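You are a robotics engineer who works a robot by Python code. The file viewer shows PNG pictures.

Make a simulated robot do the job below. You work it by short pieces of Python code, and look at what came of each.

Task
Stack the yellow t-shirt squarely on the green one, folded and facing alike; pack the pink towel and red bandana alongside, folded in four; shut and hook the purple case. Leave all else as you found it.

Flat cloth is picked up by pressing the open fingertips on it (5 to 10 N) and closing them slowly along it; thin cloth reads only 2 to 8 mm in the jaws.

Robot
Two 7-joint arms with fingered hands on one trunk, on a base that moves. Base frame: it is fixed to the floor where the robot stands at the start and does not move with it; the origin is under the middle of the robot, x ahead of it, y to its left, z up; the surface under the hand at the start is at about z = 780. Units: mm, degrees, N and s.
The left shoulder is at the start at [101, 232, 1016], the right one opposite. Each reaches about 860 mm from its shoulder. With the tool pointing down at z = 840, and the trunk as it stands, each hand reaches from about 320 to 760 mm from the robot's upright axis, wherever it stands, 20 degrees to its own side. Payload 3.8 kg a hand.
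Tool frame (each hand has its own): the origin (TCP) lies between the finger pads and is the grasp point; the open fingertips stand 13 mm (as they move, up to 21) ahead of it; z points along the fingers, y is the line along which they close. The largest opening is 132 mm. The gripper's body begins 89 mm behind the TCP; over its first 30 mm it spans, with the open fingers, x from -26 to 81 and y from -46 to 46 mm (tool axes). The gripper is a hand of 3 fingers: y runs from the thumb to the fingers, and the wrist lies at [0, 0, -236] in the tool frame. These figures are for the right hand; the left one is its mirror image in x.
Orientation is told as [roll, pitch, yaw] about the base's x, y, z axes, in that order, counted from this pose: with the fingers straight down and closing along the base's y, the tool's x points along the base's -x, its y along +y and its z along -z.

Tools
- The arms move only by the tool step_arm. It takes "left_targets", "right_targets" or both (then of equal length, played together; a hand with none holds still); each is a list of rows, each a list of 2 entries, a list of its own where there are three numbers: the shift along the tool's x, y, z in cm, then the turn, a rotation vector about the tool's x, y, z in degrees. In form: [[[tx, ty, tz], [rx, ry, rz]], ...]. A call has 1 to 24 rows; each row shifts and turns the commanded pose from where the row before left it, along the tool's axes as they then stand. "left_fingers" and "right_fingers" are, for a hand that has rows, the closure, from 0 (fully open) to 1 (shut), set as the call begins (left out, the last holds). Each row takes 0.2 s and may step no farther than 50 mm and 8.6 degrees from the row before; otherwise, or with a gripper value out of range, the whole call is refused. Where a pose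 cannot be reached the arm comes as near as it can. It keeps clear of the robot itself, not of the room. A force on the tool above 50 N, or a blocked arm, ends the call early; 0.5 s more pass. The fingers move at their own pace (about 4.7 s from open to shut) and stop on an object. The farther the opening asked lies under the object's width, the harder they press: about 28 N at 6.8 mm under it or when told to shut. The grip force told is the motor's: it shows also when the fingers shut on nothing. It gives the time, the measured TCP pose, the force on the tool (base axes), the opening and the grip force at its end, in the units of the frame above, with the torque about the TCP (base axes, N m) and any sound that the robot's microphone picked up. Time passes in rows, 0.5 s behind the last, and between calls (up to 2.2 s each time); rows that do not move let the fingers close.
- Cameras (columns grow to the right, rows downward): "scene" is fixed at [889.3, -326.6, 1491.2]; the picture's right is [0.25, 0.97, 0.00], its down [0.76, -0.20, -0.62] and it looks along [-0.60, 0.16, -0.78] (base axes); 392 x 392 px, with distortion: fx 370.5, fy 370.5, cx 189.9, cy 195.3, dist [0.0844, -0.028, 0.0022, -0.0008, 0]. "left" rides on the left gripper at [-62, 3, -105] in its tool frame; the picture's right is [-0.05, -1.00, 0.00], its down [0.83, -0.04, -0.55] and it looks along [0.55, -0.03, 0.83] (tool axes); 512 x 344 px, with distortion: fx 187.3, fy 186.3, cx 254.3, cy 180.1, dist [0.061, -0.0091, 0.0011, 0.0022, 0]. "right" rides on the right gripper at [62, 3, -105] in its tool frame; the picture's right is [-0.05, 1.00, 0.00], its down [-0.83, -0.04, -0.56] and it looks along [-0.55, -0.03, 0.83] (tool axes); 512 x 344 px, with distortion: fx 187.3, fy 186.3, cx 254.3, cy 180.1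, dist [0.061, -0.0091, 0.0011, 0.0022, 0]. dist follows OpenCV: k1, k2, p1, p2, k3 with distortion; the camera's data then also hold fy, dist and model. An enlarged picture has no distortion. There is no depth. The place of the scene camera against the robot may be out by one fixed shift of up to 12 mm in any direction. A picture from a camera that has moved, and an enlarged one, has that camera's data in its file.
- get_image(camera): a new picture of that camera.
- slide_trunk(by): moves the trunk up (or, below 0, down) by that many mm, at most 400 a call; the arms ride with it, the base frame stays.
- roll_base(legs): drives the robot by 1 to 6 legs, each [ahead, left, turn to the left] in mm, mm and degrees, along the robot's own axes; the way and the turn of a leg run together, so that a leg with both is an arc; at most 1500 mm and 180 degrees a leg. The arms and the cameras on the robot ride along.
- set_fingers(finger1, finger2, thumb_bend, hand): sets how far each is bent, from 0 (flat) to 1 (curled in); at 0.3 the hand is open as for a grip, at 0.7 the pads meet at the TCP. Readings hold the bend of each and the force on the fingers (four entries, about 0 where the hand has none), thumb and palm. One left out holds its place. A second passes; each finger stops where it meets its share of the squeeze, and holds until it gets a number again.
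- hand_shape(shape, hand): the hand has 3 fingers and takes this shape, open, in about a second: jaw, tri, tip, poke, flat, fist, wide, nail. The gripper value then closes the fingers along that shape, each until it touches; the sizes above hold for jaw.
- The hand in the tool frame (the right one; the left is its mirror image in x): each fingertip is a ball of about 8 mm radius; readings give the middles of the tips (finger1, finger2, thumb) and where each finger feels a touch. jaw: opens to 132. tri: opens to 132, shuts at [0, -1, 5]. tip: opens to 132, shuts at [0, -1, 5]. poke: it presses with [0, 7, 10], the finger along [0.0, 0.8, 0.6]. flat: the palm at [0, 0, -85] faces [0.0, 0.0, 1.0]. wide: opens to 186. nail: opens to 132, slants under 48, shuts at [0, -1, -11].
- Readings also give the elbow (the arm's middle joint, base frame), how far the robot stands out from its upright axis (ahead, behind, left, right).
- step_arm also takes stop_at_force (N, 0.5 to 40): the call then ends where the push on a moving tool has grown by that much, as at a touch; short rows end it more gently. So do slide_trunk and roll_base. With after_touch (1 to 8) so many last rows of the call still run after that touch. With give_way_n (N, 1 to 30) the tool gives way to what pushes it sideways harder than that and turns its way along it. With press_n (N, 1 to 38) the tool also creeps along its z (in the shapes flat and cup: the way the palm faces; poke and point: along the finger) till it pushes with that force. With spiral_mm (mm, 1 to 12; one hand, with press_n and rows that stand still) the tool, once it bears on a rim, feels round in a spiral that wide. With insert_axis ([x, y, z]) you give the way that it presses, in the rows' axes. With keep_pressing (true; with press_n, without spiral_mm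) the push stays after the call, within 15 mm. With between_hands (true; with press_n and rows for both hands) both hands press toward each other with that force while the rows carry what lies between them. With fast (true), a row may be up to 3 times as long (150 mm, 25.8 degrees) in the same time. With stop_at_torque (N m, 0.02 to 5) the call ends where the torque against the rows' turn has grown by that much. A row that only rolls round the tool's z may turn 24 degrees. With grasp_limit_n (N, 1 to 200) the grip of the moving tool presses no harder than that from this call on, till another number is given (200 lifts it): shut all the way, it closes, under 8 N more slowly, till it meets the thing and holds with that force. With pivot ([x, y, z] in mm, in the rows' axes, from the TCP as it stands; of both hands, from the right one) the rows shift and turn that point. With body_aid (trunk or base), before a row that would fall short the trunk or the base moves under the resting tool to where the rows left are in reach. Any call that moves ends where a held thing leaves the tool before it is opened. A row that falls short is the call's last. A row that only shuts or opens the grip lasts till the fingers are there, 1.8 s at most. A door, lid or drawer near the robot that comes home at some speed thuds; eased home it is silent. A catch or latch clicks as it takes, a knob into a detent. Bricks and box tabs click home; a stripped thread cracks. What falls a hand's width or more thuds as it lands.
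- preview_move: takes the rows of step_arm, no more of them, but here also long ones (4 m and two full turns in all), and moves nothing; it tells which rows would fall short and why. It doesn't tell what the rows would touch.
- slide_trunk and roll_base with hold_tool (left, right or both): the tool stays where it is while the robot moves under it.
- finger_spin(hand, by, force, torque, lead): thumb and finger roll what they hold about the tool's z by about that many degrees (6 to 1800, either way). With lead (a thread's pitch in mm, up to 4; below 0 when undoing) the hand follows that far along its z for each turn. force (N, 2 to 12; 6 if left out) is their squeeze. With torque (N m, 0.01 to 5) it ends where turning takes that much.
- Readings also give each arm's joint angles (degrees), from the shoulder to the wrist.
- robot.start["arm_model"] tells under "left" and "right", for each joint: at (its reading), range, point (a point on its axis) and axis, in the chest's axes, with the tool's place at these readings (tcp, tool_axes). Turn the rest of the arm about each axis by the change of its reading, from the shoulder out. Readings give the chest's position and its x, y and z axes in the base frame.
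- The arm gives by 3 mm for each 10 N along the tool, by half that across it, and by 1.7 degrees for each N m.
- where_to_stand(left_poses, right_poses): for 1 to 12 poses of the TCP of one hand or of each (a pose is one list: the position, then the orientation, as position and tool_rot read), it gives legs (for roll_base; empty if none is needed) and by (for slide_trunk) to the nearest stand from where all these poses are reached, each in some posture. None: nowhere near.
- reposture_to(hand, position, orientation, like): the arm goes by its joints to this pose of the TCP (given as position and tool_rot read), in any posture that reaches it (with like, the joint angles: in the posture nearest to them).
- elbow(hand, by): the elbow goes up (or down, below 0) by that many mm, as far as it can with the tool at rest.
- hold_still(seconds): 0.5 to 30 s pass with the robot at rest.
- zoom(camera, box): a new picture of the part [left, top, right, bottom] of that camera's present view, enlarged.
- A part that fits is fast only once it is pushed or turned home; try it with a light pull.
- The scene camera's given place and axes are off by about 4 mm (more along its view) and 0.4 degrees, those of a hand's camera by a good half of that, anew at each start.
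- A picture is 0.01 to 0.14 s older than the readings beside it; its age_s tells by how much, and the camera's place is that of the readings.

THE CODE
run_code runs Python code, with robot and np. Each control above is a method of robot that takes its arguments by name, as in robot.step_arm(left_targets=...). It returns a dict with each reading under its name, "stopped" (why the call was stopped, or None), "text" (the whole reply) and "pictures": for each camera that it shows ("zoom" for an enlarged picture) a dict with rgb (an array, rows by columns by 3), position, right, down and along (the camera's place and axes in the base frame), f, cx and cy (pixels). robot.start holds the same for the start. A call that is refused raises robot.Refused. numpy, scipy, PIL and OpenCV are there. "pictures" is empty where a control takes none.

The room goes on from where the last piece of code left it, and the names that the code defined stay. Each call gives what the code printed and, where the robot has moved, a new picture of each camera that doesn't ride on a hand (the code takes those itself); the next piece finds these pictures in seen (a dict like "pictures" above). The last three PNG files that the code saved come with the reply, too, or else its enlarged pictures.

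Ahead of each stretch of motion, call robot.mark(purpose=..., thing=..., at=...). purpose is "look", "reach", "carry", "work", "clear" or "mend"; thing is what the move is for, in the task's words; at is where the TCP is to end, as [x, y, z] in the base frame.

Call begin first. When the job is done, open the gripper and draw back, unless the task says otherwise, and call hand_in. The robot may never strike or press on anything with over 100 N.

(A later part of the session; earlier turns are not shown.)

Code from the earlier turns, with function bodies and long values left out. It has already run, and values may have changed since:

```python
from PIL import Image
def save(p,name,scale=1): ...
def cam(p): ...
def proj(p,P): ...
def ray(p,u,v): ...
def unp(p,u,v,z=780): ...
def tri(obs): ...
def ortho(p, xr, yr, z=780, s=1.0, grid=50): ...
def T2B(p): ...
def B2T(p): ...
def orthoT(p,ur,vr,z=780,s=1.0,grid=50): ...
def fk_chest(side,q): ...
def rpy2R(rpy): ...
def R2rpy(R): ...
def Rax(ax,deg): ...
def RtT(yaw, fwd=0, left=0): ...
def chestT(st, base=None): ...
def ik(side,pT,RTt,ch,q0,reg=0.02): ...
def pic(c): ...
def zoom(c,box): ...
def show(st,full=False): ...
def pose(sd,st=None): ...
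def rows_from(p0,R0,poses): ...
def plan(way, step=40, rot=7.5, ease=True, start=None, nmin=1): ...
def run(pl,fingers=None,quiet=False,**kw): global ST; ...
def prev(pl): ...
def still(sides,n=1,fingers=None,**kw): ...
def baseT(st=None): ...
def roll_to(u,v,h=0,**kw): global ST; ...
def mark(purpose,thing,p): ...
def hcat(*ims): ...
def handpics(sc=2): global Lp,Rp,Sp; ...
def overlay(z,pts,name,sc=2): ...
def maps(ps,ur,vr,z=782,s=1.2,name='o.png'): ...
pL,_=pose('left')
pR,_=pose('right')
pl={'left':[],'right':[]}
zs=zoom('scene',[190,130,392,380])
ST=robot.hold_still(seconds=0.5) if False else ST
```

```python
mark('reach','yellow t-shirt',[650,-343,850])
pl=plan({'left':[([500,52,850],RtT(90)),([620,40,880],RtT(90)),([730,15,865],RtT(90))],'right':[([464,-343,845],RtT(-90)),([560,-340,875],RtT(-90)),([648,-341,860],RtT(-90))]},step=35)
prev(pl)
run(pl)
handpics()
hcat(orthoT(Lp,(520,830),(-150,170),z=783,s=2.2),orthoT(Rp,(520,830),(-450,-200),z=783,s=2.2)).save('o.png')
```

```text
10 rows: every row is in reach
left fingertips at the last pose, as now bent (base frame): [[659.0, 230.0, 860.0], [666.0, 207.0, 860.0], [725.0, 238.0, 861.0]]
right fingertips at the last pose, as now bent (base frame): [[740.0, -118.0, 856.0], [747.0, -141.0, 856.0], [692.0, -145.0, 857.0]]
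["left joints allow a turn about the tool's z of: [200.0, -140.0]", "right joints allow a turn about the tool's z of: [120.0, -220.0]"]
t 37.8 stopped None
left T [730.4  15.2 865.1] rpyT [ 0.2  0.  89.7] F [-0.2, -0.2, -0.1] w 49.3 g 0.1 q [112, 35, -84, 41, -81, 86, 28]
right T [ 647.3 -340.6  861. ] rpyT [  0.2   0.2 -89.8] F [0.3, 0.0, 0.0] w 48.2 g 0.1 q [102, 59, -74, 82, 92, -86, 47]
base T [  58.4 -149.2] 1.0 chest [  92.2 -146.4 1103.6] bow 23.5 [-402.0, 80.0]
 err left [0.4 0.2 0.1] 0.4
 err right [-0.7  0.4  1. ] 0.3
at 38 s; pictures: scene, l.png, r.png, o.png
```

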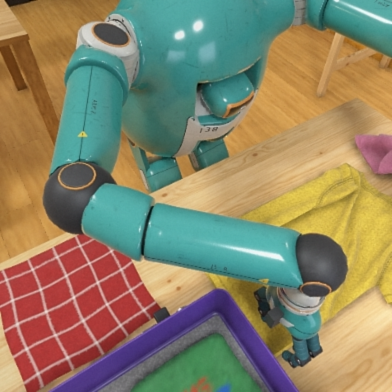

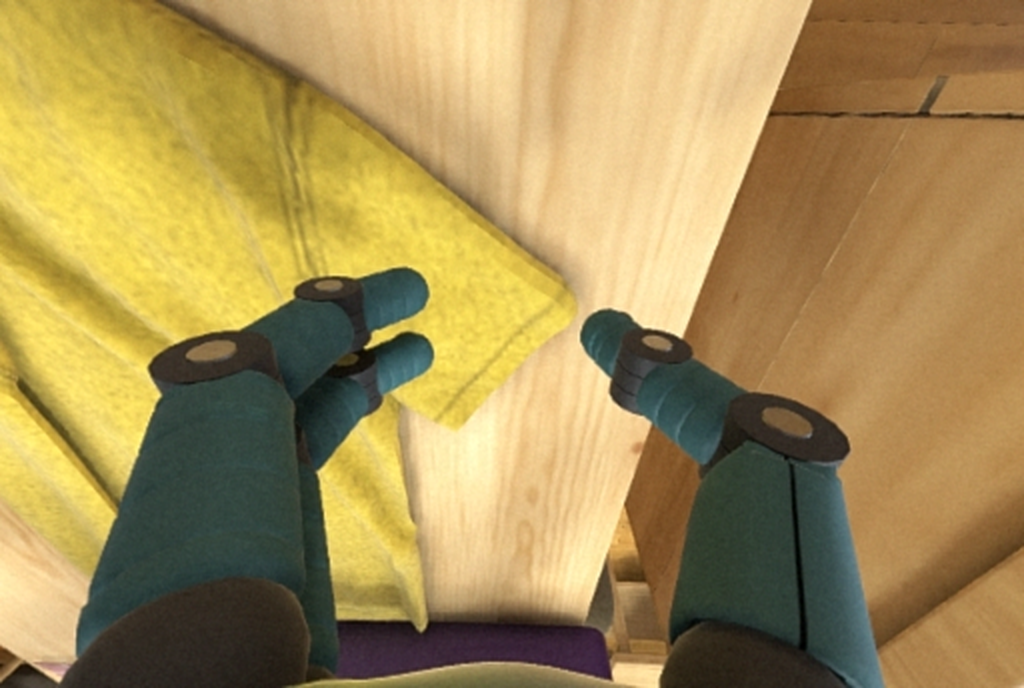

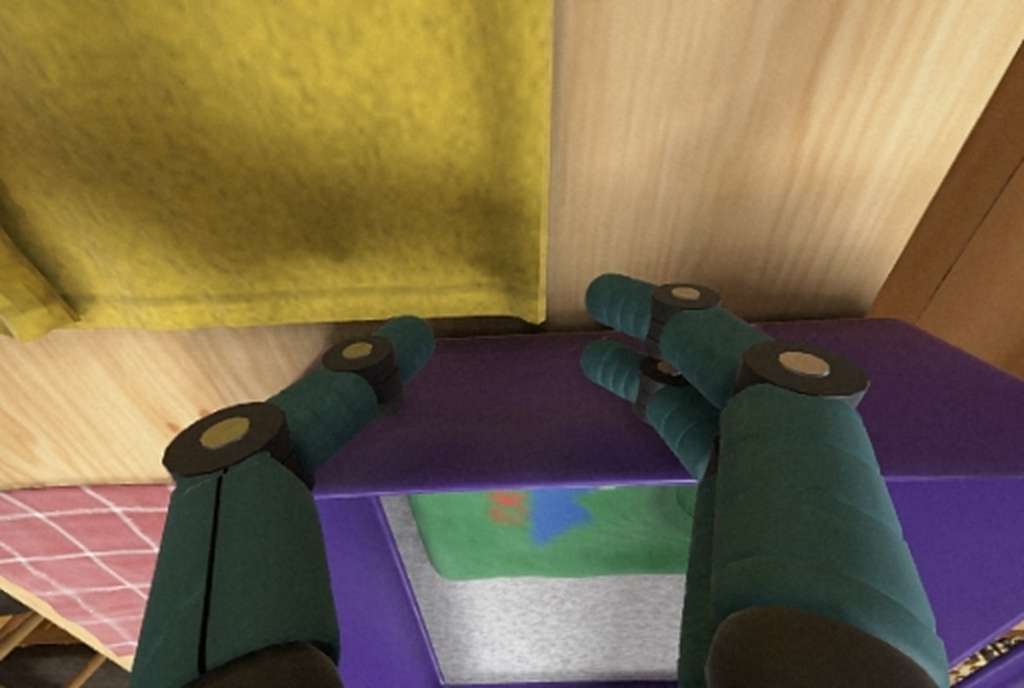

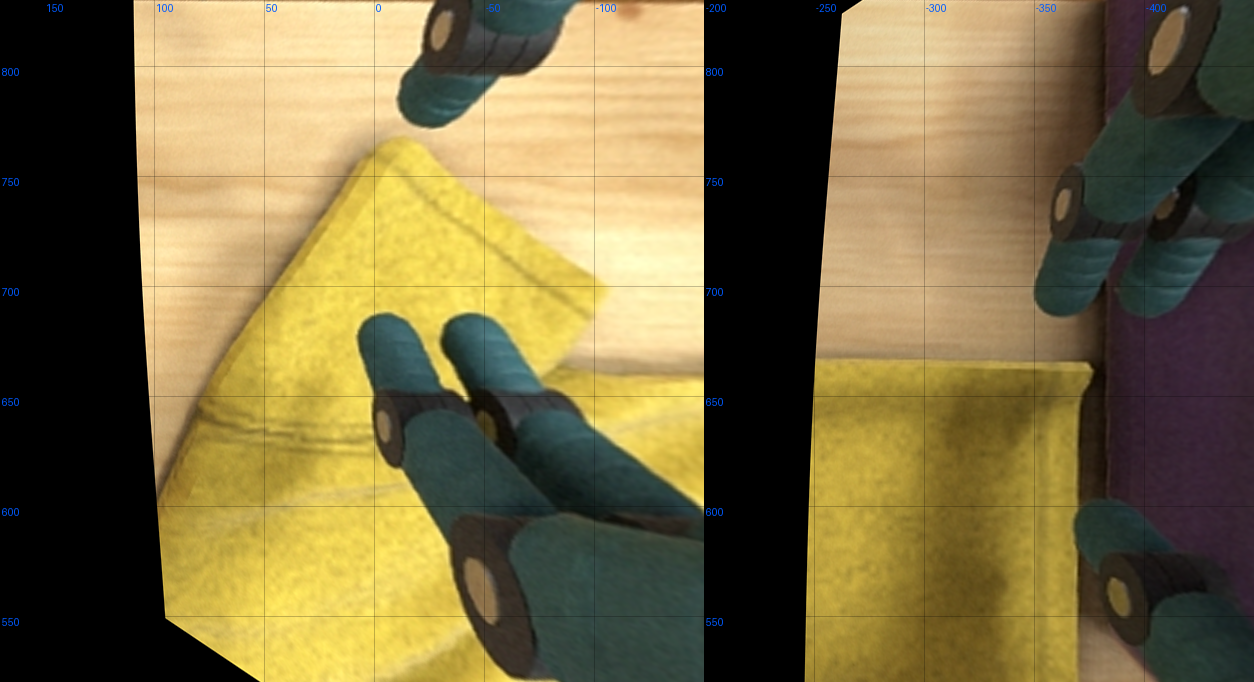

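```python
mark('reach','yellow t-shirt',[652,-347,798])
pl=plan({'left':[([738,-2,830],RtT(90)),([738,-3,804],RtT(90))],'right':[([652,-346,830],RtT(-90)),([652,-347,804],RtT(-90))]},step=18)
prev(pl)
run(pl,{'left':0.765,'right':0.785})
still(['left','right'],n=4,press_n=7)
zl=zoom('left',[176,90,336,230]);zr=zoom('right',[176,90,336,230]);hcat(Image.fromarray(zl['rgb']),Image.fromarray(zr['rgb'])).save('a.png')
still(['left','right'],n=7,fingers={'left':1,'right':1},press_n=7)
def pinchpics(name='b.png',box=[156,70,356,250],sc=1.5):
    zl=zoom('left',box);zr=zoom('right',box);im=hcat(Image.fromarray(zl['rgb']),Image.fromarray(zr['rgb']));im.resize((int(im.width*sc),int(im.height*sc)),Image.LANCZOS).save(name)
pinchpics()
```

```text
5 rows: every row is in reach
left fingertips at the last pose, as now bent (base frame): [[672.0, 215.0, 799.0], [679.0, 192.0, 799.0], [738.0, 223.0, 800.0]]
right fingertips at the last pose, as now bent (base frame): [[752.0, -121.0, 799.0], [759.0, -144.0, 799.0], [694.0, -151.0, 800.0]]
["left joints allow a turn about the tool's z of: [190.0, -150.0]", "right joints allow a turn about the tool's z of: [120.0, -210.0]"]
t 39.2 stopped None
left T [738.1  -3.5 804.2] rpyT [ 0.1  0.  89.8] F [-0.5, 0.1, -0.5] w 30.5 g 0.0 q [108, 27, -84, 29, -82, 81, 24]
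right T [ 651.8 -348.1  804.1] rpyT [  0.   -0.2 -90.4] F [0.2, 0.0, 0.2] w 27.4 g 0.0 q [98, 57, -77, 80, 90, -80, 46]
base T [  58.4 -149.2] 1.0 chest [  92.5 -146.3 1102.3] bow 23.6 [-402.0, 80.0]
 err left [ 0.1 -0.5  0.2] 0.2
 err right [-0.2 -1.1  0.1] 0.4
["left joints allow a turn about the tool's z of: [190.0, -150.0]", "right joints allow a turn about the tool's z of: [120.0, -210.0]"]
t 40.2 stopped None
left T [737.4  -3.1 796.9] rpyT [ 0.   0.  90.3] F [-0.6, 0.8, 8.5] w 30.5 g 0.1 q [107, 26, -84, 28, -82, 81, 24]
right T [ 651.4 -348.   799.5] rpyT [  0.   -0.1 -90.3] F [-0.4, -1.0, 6.1] w 29.7 g 0.0 q [98, 56, -77, 79, 89, -80, 46]
base T [  58.3 -149.2] 1.0 chest [  91.4 -146.5 1102.9] bow 23.5 [-402.0, 80.0]
 err left [-0.7  0.3 -7.3] 0.5
 err right [-0.4  0.1 -4.6] 0.1
["left joints allow a turn about the tool's z of: [190.0, -150.0]", "right joints allow a turn about the tool's z of: [120.0, -210.0]"]
t 43.8 stopped None
left T [737.8  -3.6 796.9] rpyT [-0.   0.1 90.3] F [-1.2, -0.1, 6.6] w 0.0 g 27.8 q [107, 26, -84, 28, -82, 81, 24]
right T [ 652.1 -347.1  798.9] rpyT [  0.1  -0.1 -90.3] F [-1.2, -0.8, 7.0] w 0.0 g 28.1 q [98, 56, -77, 79, 89, -80, 46]
base T [  58.4 -149.2] 0.9 chest [  91.4 -146.5 1102.7] bow 23.6 [-402.0, 80.0]
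 err left [ 0.4 -0.4  0. ] 0.1
 err right [ 0.7  0.8 -0.6] 0.1
at 44 s; pictures: scene, a.png, b.png
```

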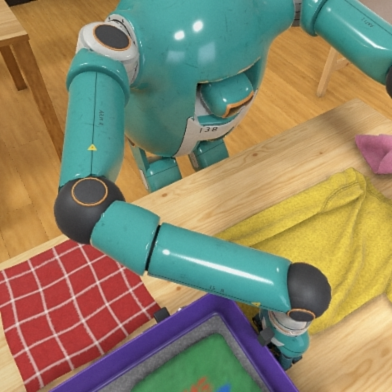

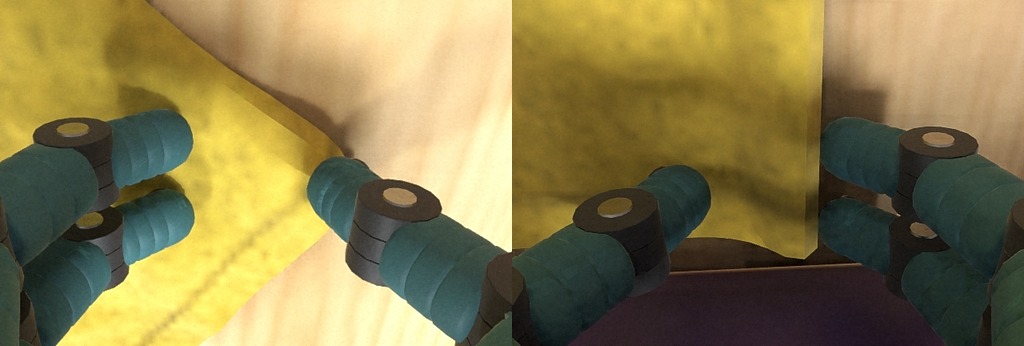

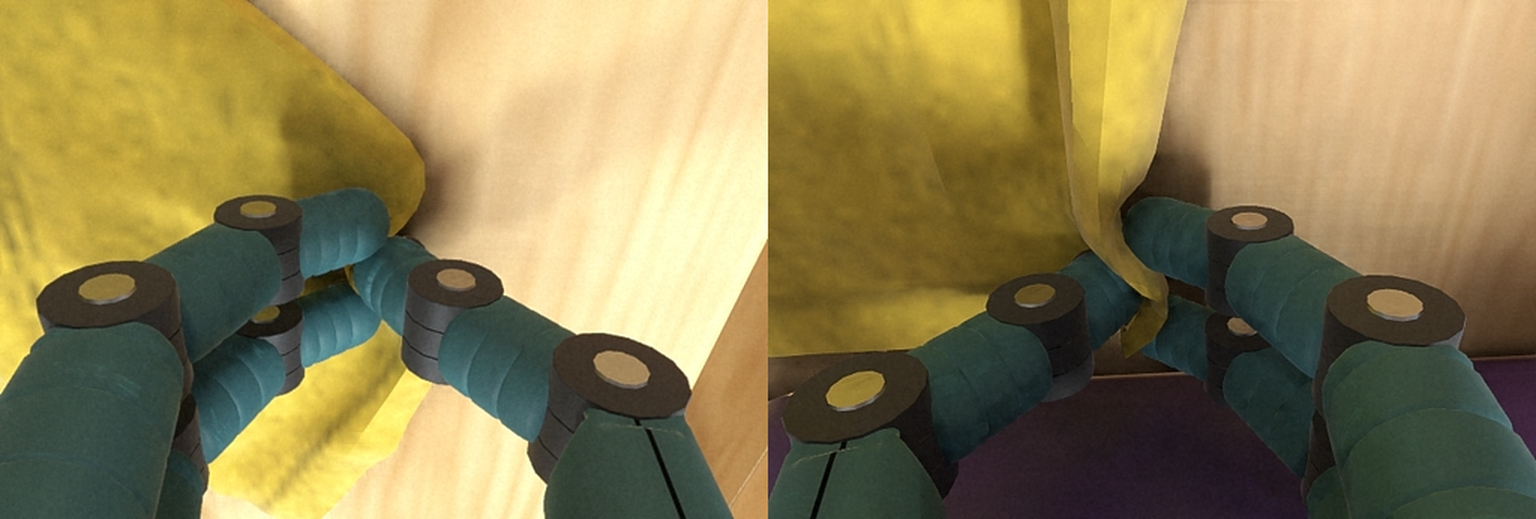

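```python
Sp=pic('scene')
zs=zoom('scene',[190,130,392,380])
orthoT(zs,(330,720),(-420,200),z=786,s=2).save('o.png')
print(ST['left_fingertips'],ST['right_fingertips'])
```

```text
[[-12.3, 5.4, 4.9], [11.8, 6.0, 5.5], [-0.2, -3.7, 4.1]] [[11.3, 2.5, 5.0], [-12.3, 2.5, 3.4], [-0.3, -10.2, 3.1]]
at 44 s; pictures: o.png
```

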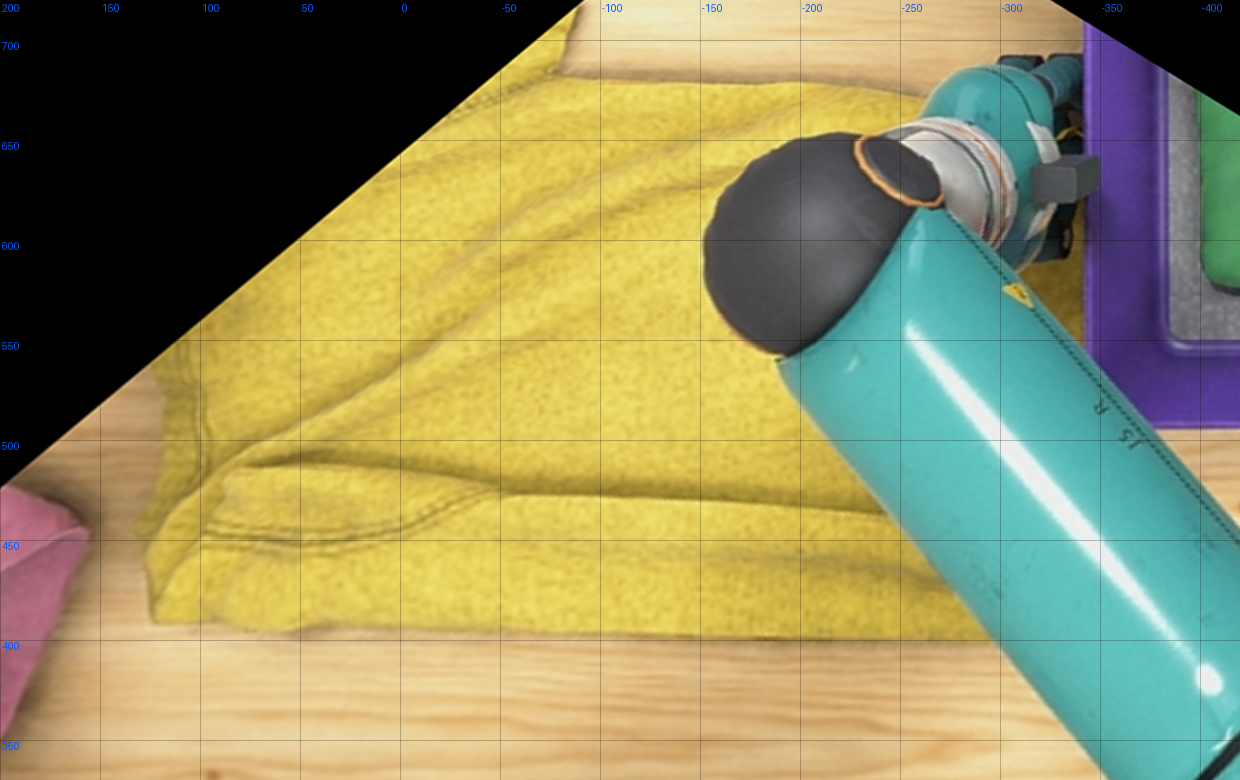

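```python
mark('work','yellow t-shirt',[538,-346,804])
pl=plan({'left':[([722,-3,835],RtT(90,3)),([670,-2,885],RtT(90,10)),([600,0,905],RtT(90,18))],'right':[([647,-346,815],RtT(-90,3)),([625,-346,836],RtT(-90,10)),([593,-346,845],RtT(-90,18))]},step=22)
run(pl)
handpics()
zs=zoom('scene',[190,130,392,380]);save(zs,'a.png',2.5)
```

```text
["left joints allow a turn about the tool's z of: [240.0, -100.0]", "right joints allow a turn about the tool's z of: [100.0, -240.0]"]
t 46.3 stopped None
left T [600.4  -0.  900.9] rpyT [-18.1   0.1  90. ] F [0.4, 0.0, 0.2] w 0.0 g 28.4 q [115, 64, -86, 110, -99, 74, 74]
right T [ 593.  -346.4  841.1] rpyT [ 18.    0.1 -90.2] F [0.2, 0.2, 0.2] w 0.0 g 28.5 q [97, 72, -76, 116, 71, -73, 71]
base T [  58.4 -149.2] 0.9 chest [  92.6 -146.5 1103. ] bow 23.6 [-402.0, 80.0]
 err left [ 0.4 -0.  -4.1] 0.1
 err right [ 0.  -0.4 -3.9] 0.2
at 47 s; pictures: scene, l.png, r.png, a.png
```

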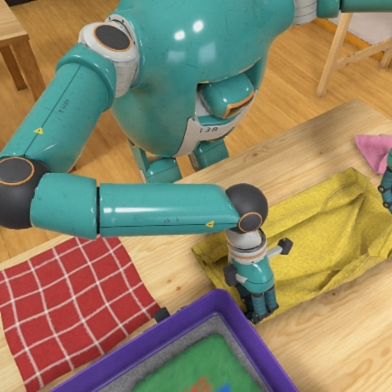

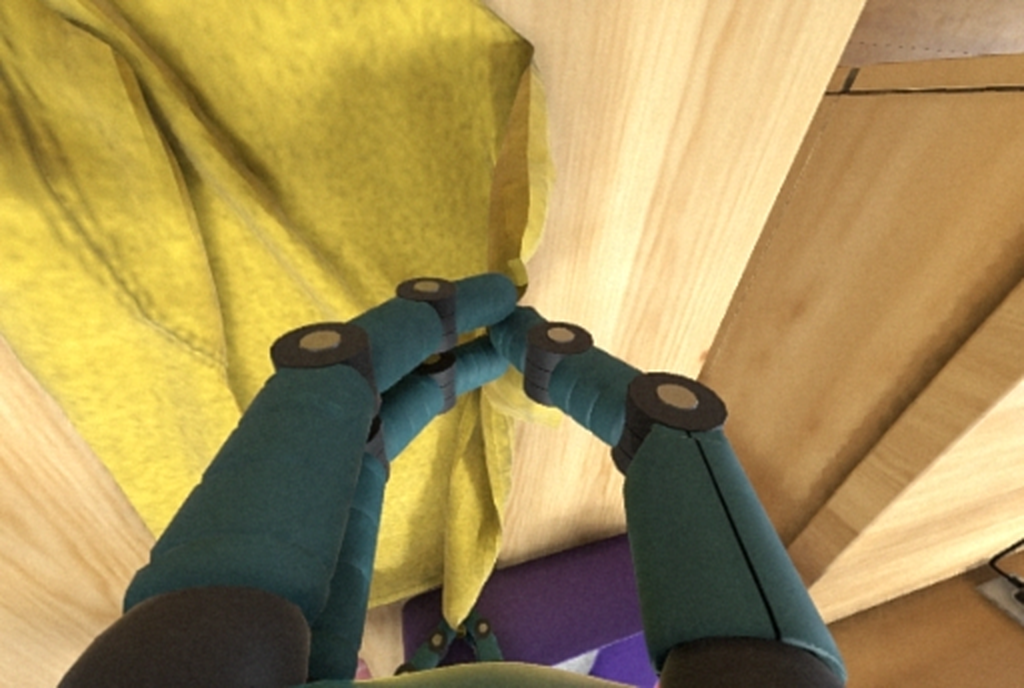

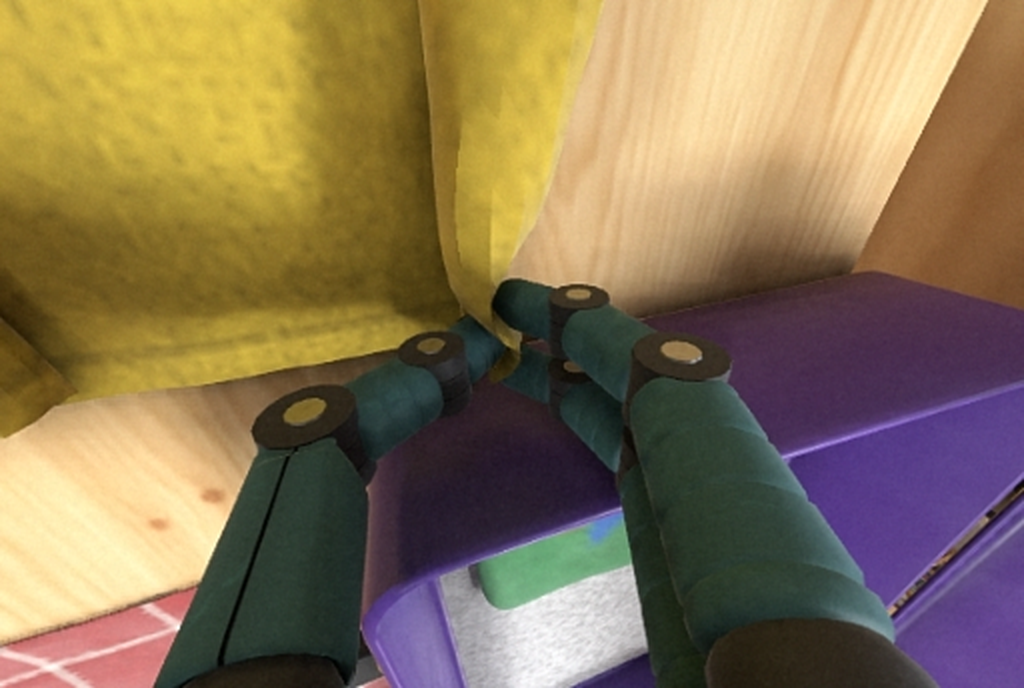

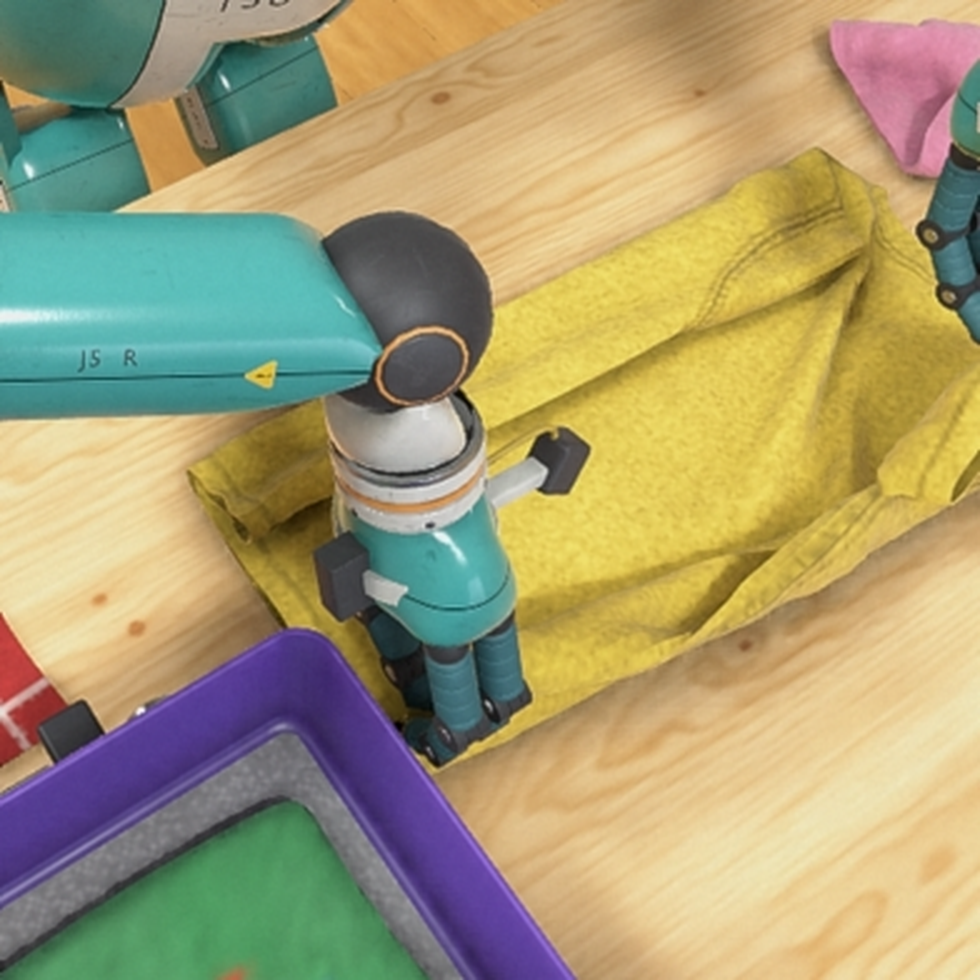

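```python
pl=plan({'left':[([545,4,885],RtT(90,23)),([495,6,850],RtT(90,28)),([465,6,820],RtT(90,30))],'right':[([570,-347,836],RtT(-90,23)),([552,-347,822],RtT(-90,28)),([540,-347,805],RtT(-90,30))]},step=22)
prev(pl)
run(pl)
handpics()
zs=zoom('scene',[190,130,392,380]);save(zs,'a.png',2.5)
```

```text
9 rows: every row is in reach
left fingertips at the last pose, as now bent (base frame): [[437.0, 154.0, 812.0], [443.0, 131.0, 812.0], [447.0, 144.0, 817.0]]
right fingertips at the last pose, as now bent (base frame): [[620.0, -161.0, 801.0], [625.0, -185.0, 802.0], [611.0, -177.0, 797.0]]
["left joints allow a turn about the tool's z of: [320.0, -30.0]", "right joints allow a turn about the tool's z of: [180.0, -300.0]"]
t 49.3 stopped None
left T [465.1   6.6 819.4] rpyT [-30.1   0.1  89.9] F [0.5, 0.3, 0.9] w 0.0 g 28.5 q [145, 44, -142, 144, -145, 54, 147]
right T [ 539.9 -347.2  805.1] rpyT [ 29.7  -0.1 -89.9] F [0.6, 0.2, 1.4] w 0.0 g 28.0 q [87, 75, -79, 134, 44, -74, 90]
base T [  58.3 -149.2] 1.0 chest [  92.4 -146.2 1102.8] bow 23.6 [-402.0, 80.0]
 err left [ 0.1  0.6 -0.6] 0.2
 err right [-0.1 -0.2  0.1] 0.3
at 50 s; pictures: scene, l.png, r.png, a.png
```

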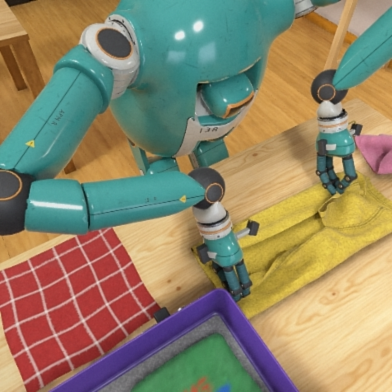

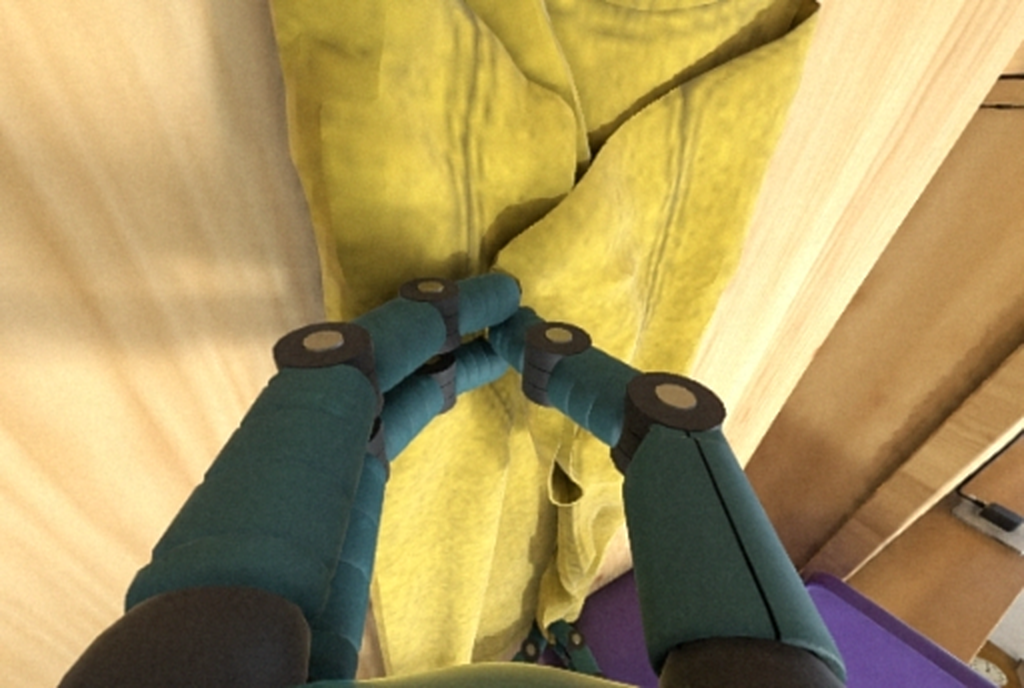

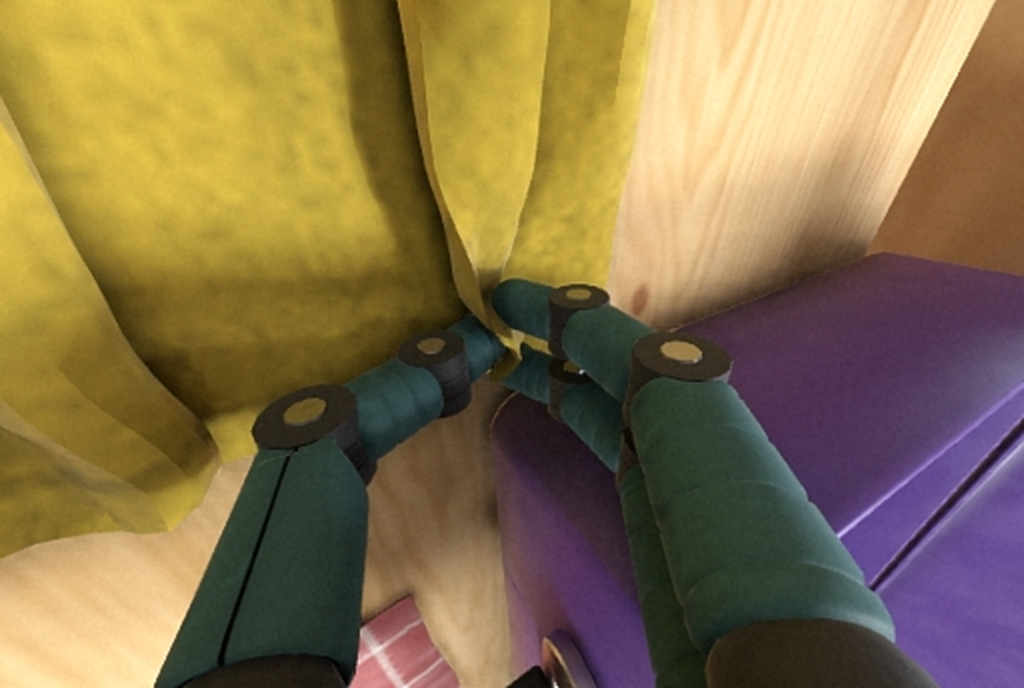

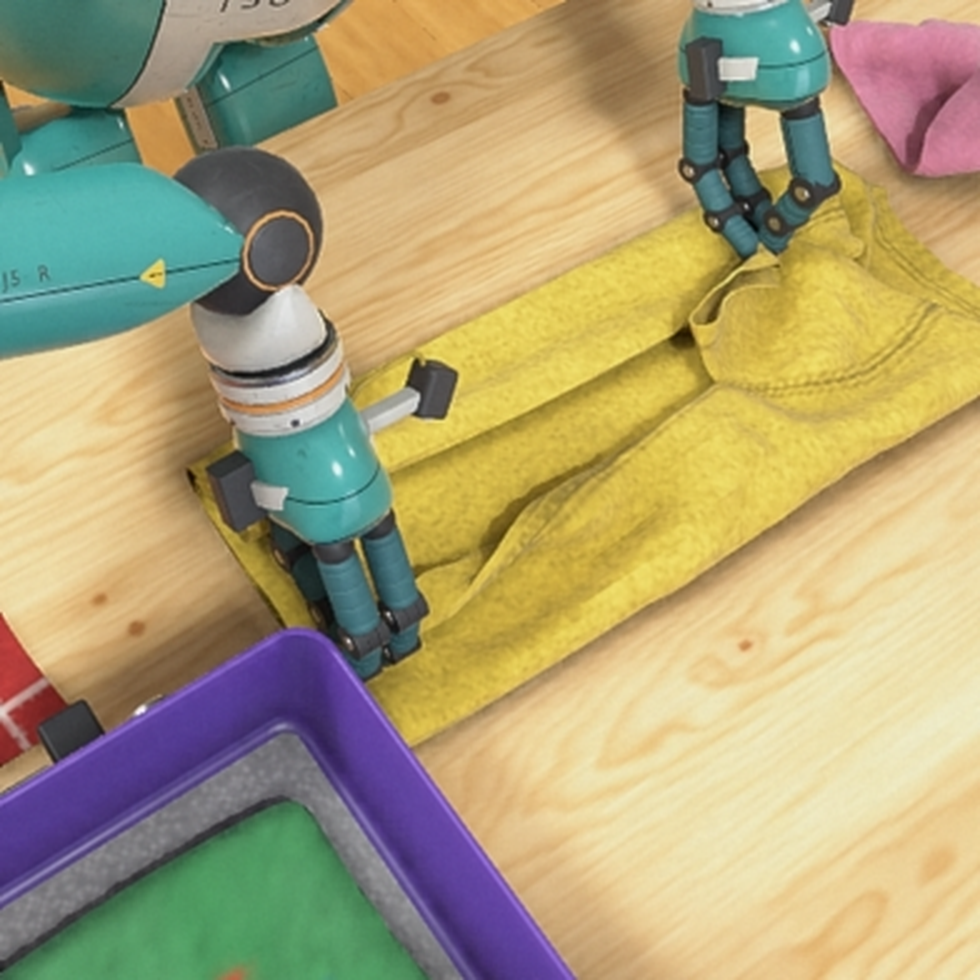

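```python
a=orthoT(zs,(350,660),(-420,200),z=788,s=2)
b=orthoT(Lp,(350,660),(-420,200),z=788,s=2)
def vcat(*ims):
    W=max(i.width for i in ims);H=sum(i.height for i in ims);o=Image.new('RGB',(W,H));y=0
    for i in ims:o.paste(i,(0,y));y+=i.height
    return o
vcat(a,b).save('o.png')
print(B2T(unp(Rp,610/2,280/2,788)),B2T(unp(Rp,655/2,0,788)),ST['left_elbow'])
```

```text
[ 597.43126732 -346.00991564  788.        ] [ 601.68196483 -264.21144503  788.        ] [346.9, 258.1, 1282.0]
at 50 s; pictures: o.png
```

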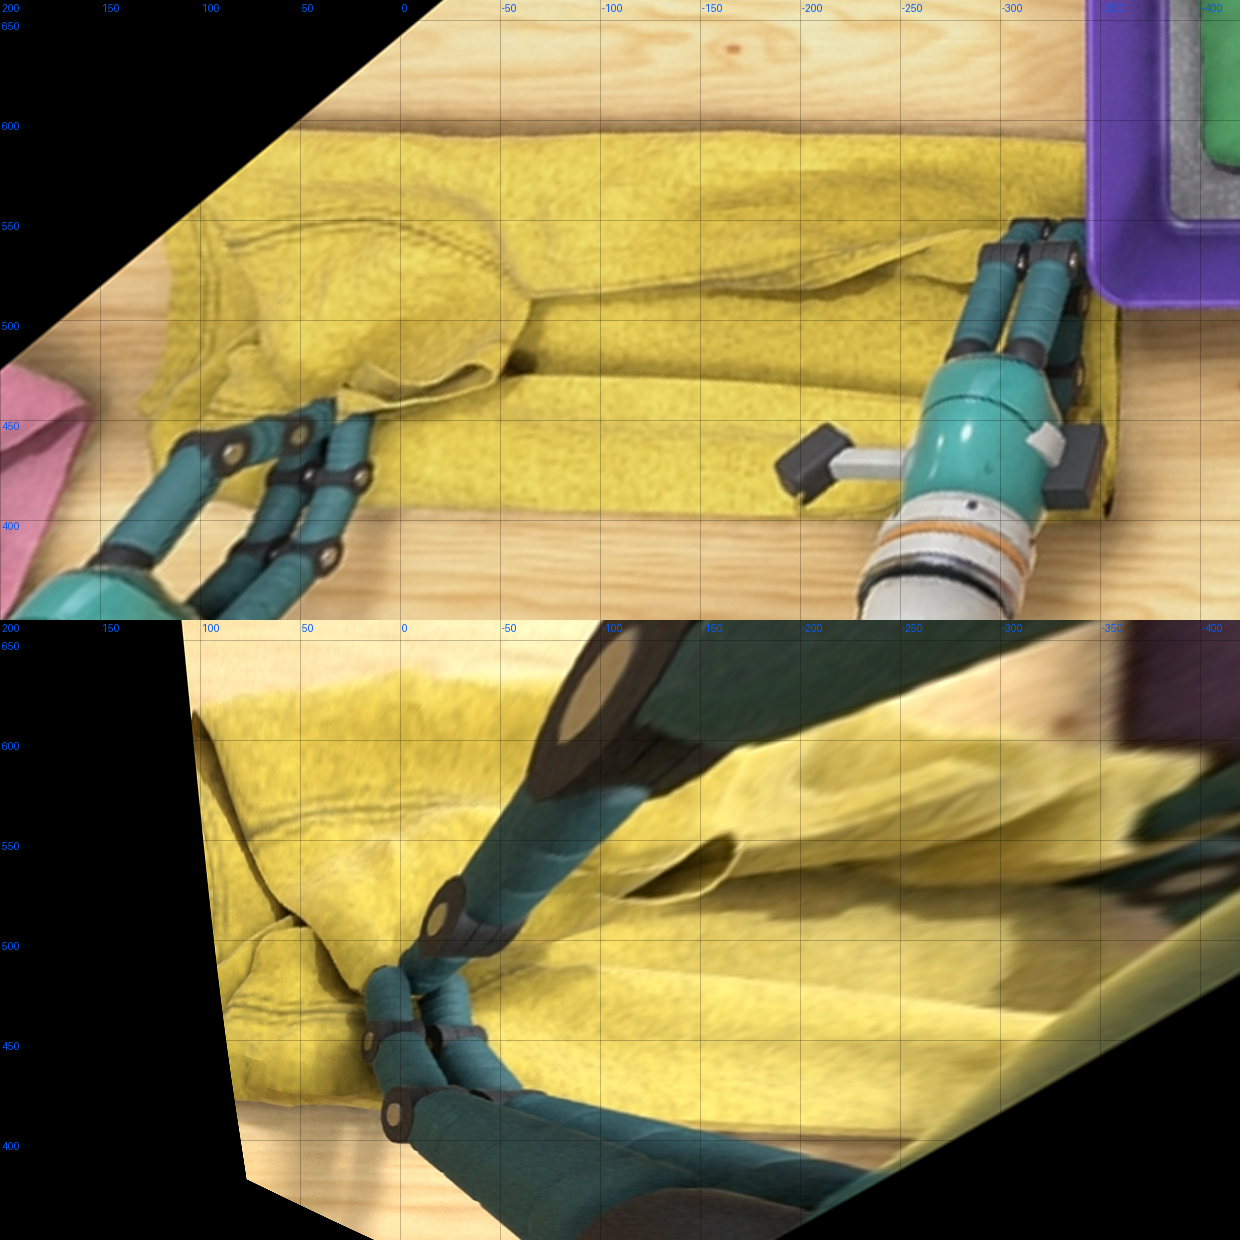

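```python
mark('clear','yellow t-shirt',[500,-345,830])
pl=plan({'left':[([460,6,821],RtT(90,20)),([450,6,821],RtT(90,6)),([425,6,821],RtT(90,0))],'right':[([537,-347,808],RtT(-90,20)),([528,-347,809],RtT(-90,6)),([500,-347,809],RtT(-90,0))]},step=9,rot=5,ease=False)
prev(pl)
run(pl,{'left':0.82,'right':0.82})
handpics()
zs=zoom('scene',[190,130,392,380]);save(zs,'a.png',2.5)
```

```text
8 rows: every row is in reach
left fingertips at the last pose, as now bent (base frame): [[397.0, 141.0, 817.0], [402.0, 118.0, 816.0], [407.0, 132.0, 817.0]]
right fingertips at the last pose, as now bent (base frame): [[579.0, -174.0, 802.0], [585.0, -197.0, 804.0], [571.0, -189.0, 805.0]]
["left joints allow a turn about the tool's z of: [260.0, -90.0]", "right joints allow a turn about the tool's z of: [100.0, -240.0]"]
t 52.0 stopped None
left T [424.8   6.9 821.3] rpyT [ 0.  -0.4 89.9] F [-0.1, -0.3, -0.3] w 24.9 g 0.1 q [140, 57, -129, 131, -87, 46, 89]
right T [ 500.5 -347.2  808.4] rpyT [  0.4   0.2 -89.6] F [0.2, -0.1, 0.1] w 24.1 g 0.2 q [94, 73, -77, 120, 85, -77, 70]
base T [  58.4 -149.2] 1.0 chest [  92.4 -146.4 1103.2] bow 23.5 [-402.0, 80.0]
 err left [-0.2  0.9  0.3] 0.4
 err right [ 0.5 -0.2 -0.6] 0.6
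at 53 s; pictures: scene, l.png, r.png, a.png
```

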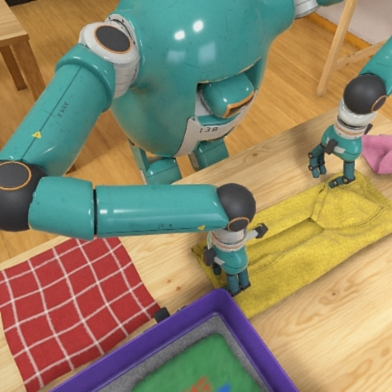

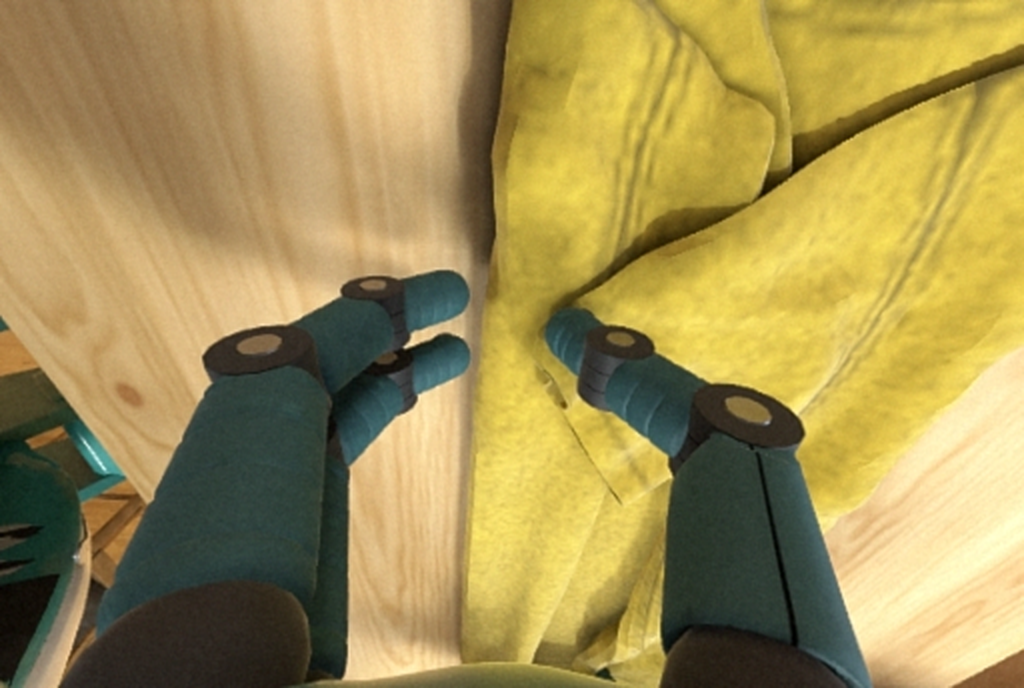

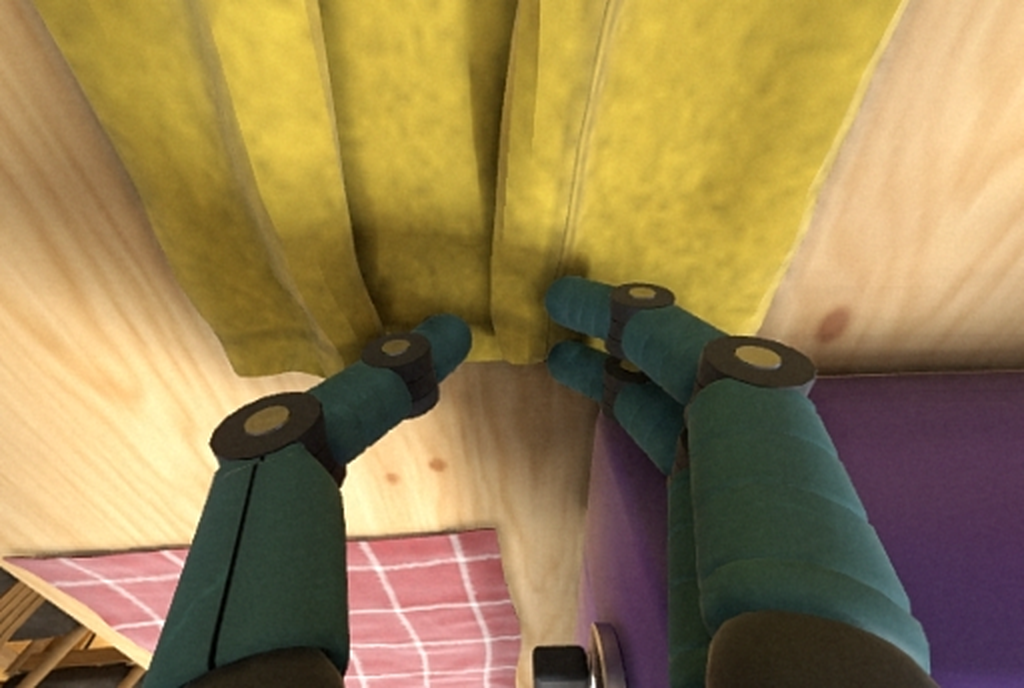

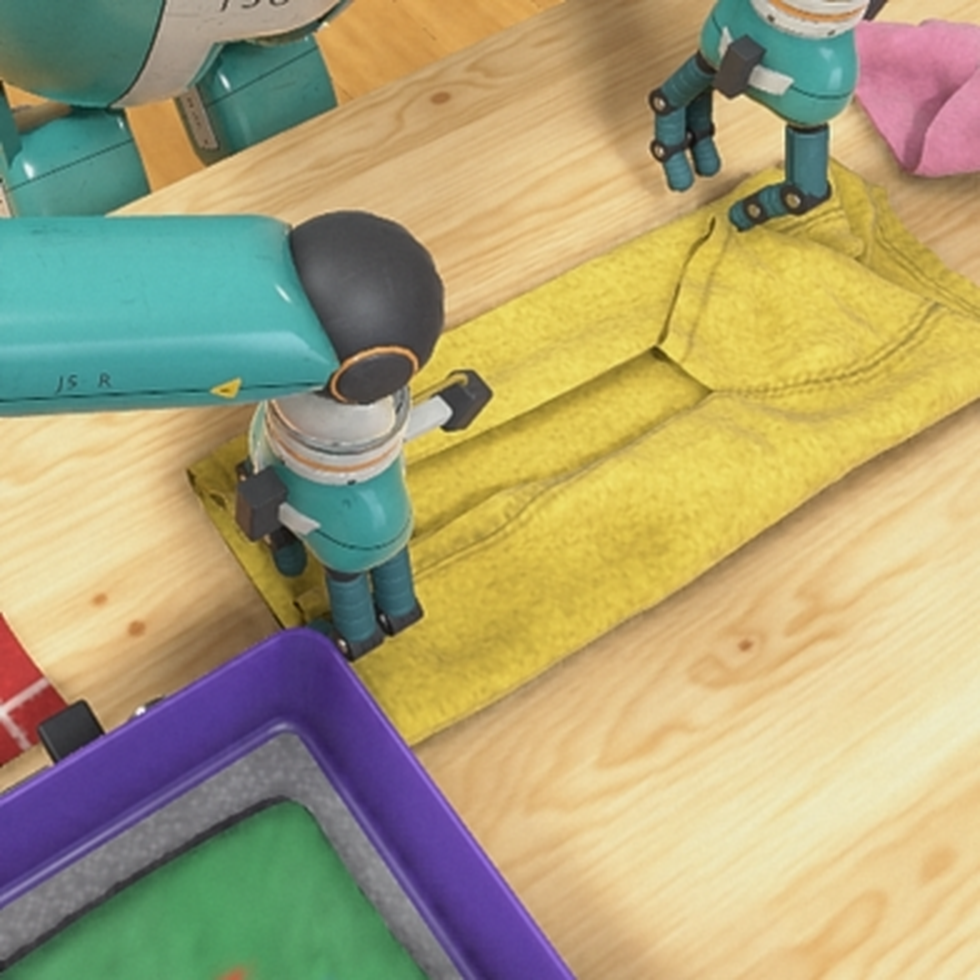

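```python
pl=plan({'left':[([440,15,865],RtT(82)),([540,70,890],RtT(35)),([572,90,880],RtT(0)),([572,92,865],RtT(0))],
         'right':[([492,-335,855],RtT(-84)),([450,-190,885],RtT(-45)),([428,0,885],RtT(-8)),([426,92,865],RtT(0))]},step=40)
prev(pl)
# check the later fold too
pl2=plan({'left':[([572,92,800],RtT(0)),([572,40,1000],RtT(0)),([572,-50,1030],RtT(0,0,15)),([572,-200,930],RtT(0,0,25)),([572,-280,820],RtT(0,0,30))],
          'right':[([426,92,800],RtT(0)),([426,40,1000],RtT(0)),([426,-50,1030],RtT(0,0,15)),([426,-200,930],RtT(0,0,25)),([426,-280,820],RtT(0,0,30))]},start={sd:pl[sd][-1] for sd in pl},step=45)
prev({sd:pl[sd]+pl2[sd] for sd in pl})
```

```text
16 rows: every row is in reach
left fingertips at the last pose, as now bent (base frame): [[526.0, 278.0, 859.0], [503.0, 271.0, 859.0], [527.0, 235.0, 860.0]]
right fingertips at the last pose, as now bent (base frame): [[365.0, 229.0, 858.0], [388.0, 236.0, 858.0], [388.0, 193.0, 859.0]]
36 rows: left hand would fall short: row 23, 24 (row 23: the arm is stretched; short by 11.0 mm and 0.0 degrees; no clear posture reaches the last pose from here; it does with the base 0.0 mm ahead and -100.0 to the left and the trunk moved by -150.0; it does with the tool turned by [-29.0, -9.0, 0.0] degrees about the base axes; with body_aid the robot looks for a place from which the rows are in reach)
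left fingertips at the last pose, as now bent (base frame): [[635.0, -78.0, 825.0], [612.0, -85.0, 825.0], [634.0, -116.0, 806.0]]
right fingertips at the last pose, as now bent (base frame): [[472.0, -127.0, 825.0], [495.0, -120.0, 825.0], [494.0, -159.0, 806.0]]
at 55 s; pictures: scene
```

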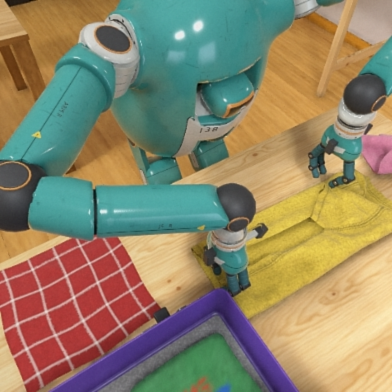

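```python
mark('reach','yellow t-shirt',[426,92,865])
run(pl,{'left':0.70,'right':0.70})
handpics()
hcat(orthoT(Lp,(360,660),(-50,220),z=788,s=2.4),orthoT(Rp,(360,660),(-50,220),z=788,s=2.4)).save('o.png')
```

```text
["left joints allow a turn about the tool's z of: [130.0, -220.0]", "right joints allow a turn about the tool's z of: [170.0, -170.0]"]
t 58.8 stopped None
left T [572.6  91.9 863.9] rpyT [-0.2 -0.1  0. ] F [0.0, -0.1, -0.2] w 39.8 g 0.1 q [128, 69, -114, 101, -72, 64, -41]
right T [427.3  92.3 862.3] rpyT [-0.3 -0.  -0.2] F [0.1, -0.2, 0.3] w 39.2 g 0.1 q [119, -2, -76, 66, 90, -88, 4]
base T [  58.4 -149.2] 0.9 chest [  92.5 -146.5 1103.4] bow 23.5 [-402.0, 80.0]
 err left [ 0.6 -0.1 -1.1] 0.2
 err right [ 1.3  0.3 -2.7] 0.4
at 59 s; pictures: scene, l.png, r.png, o.png
```

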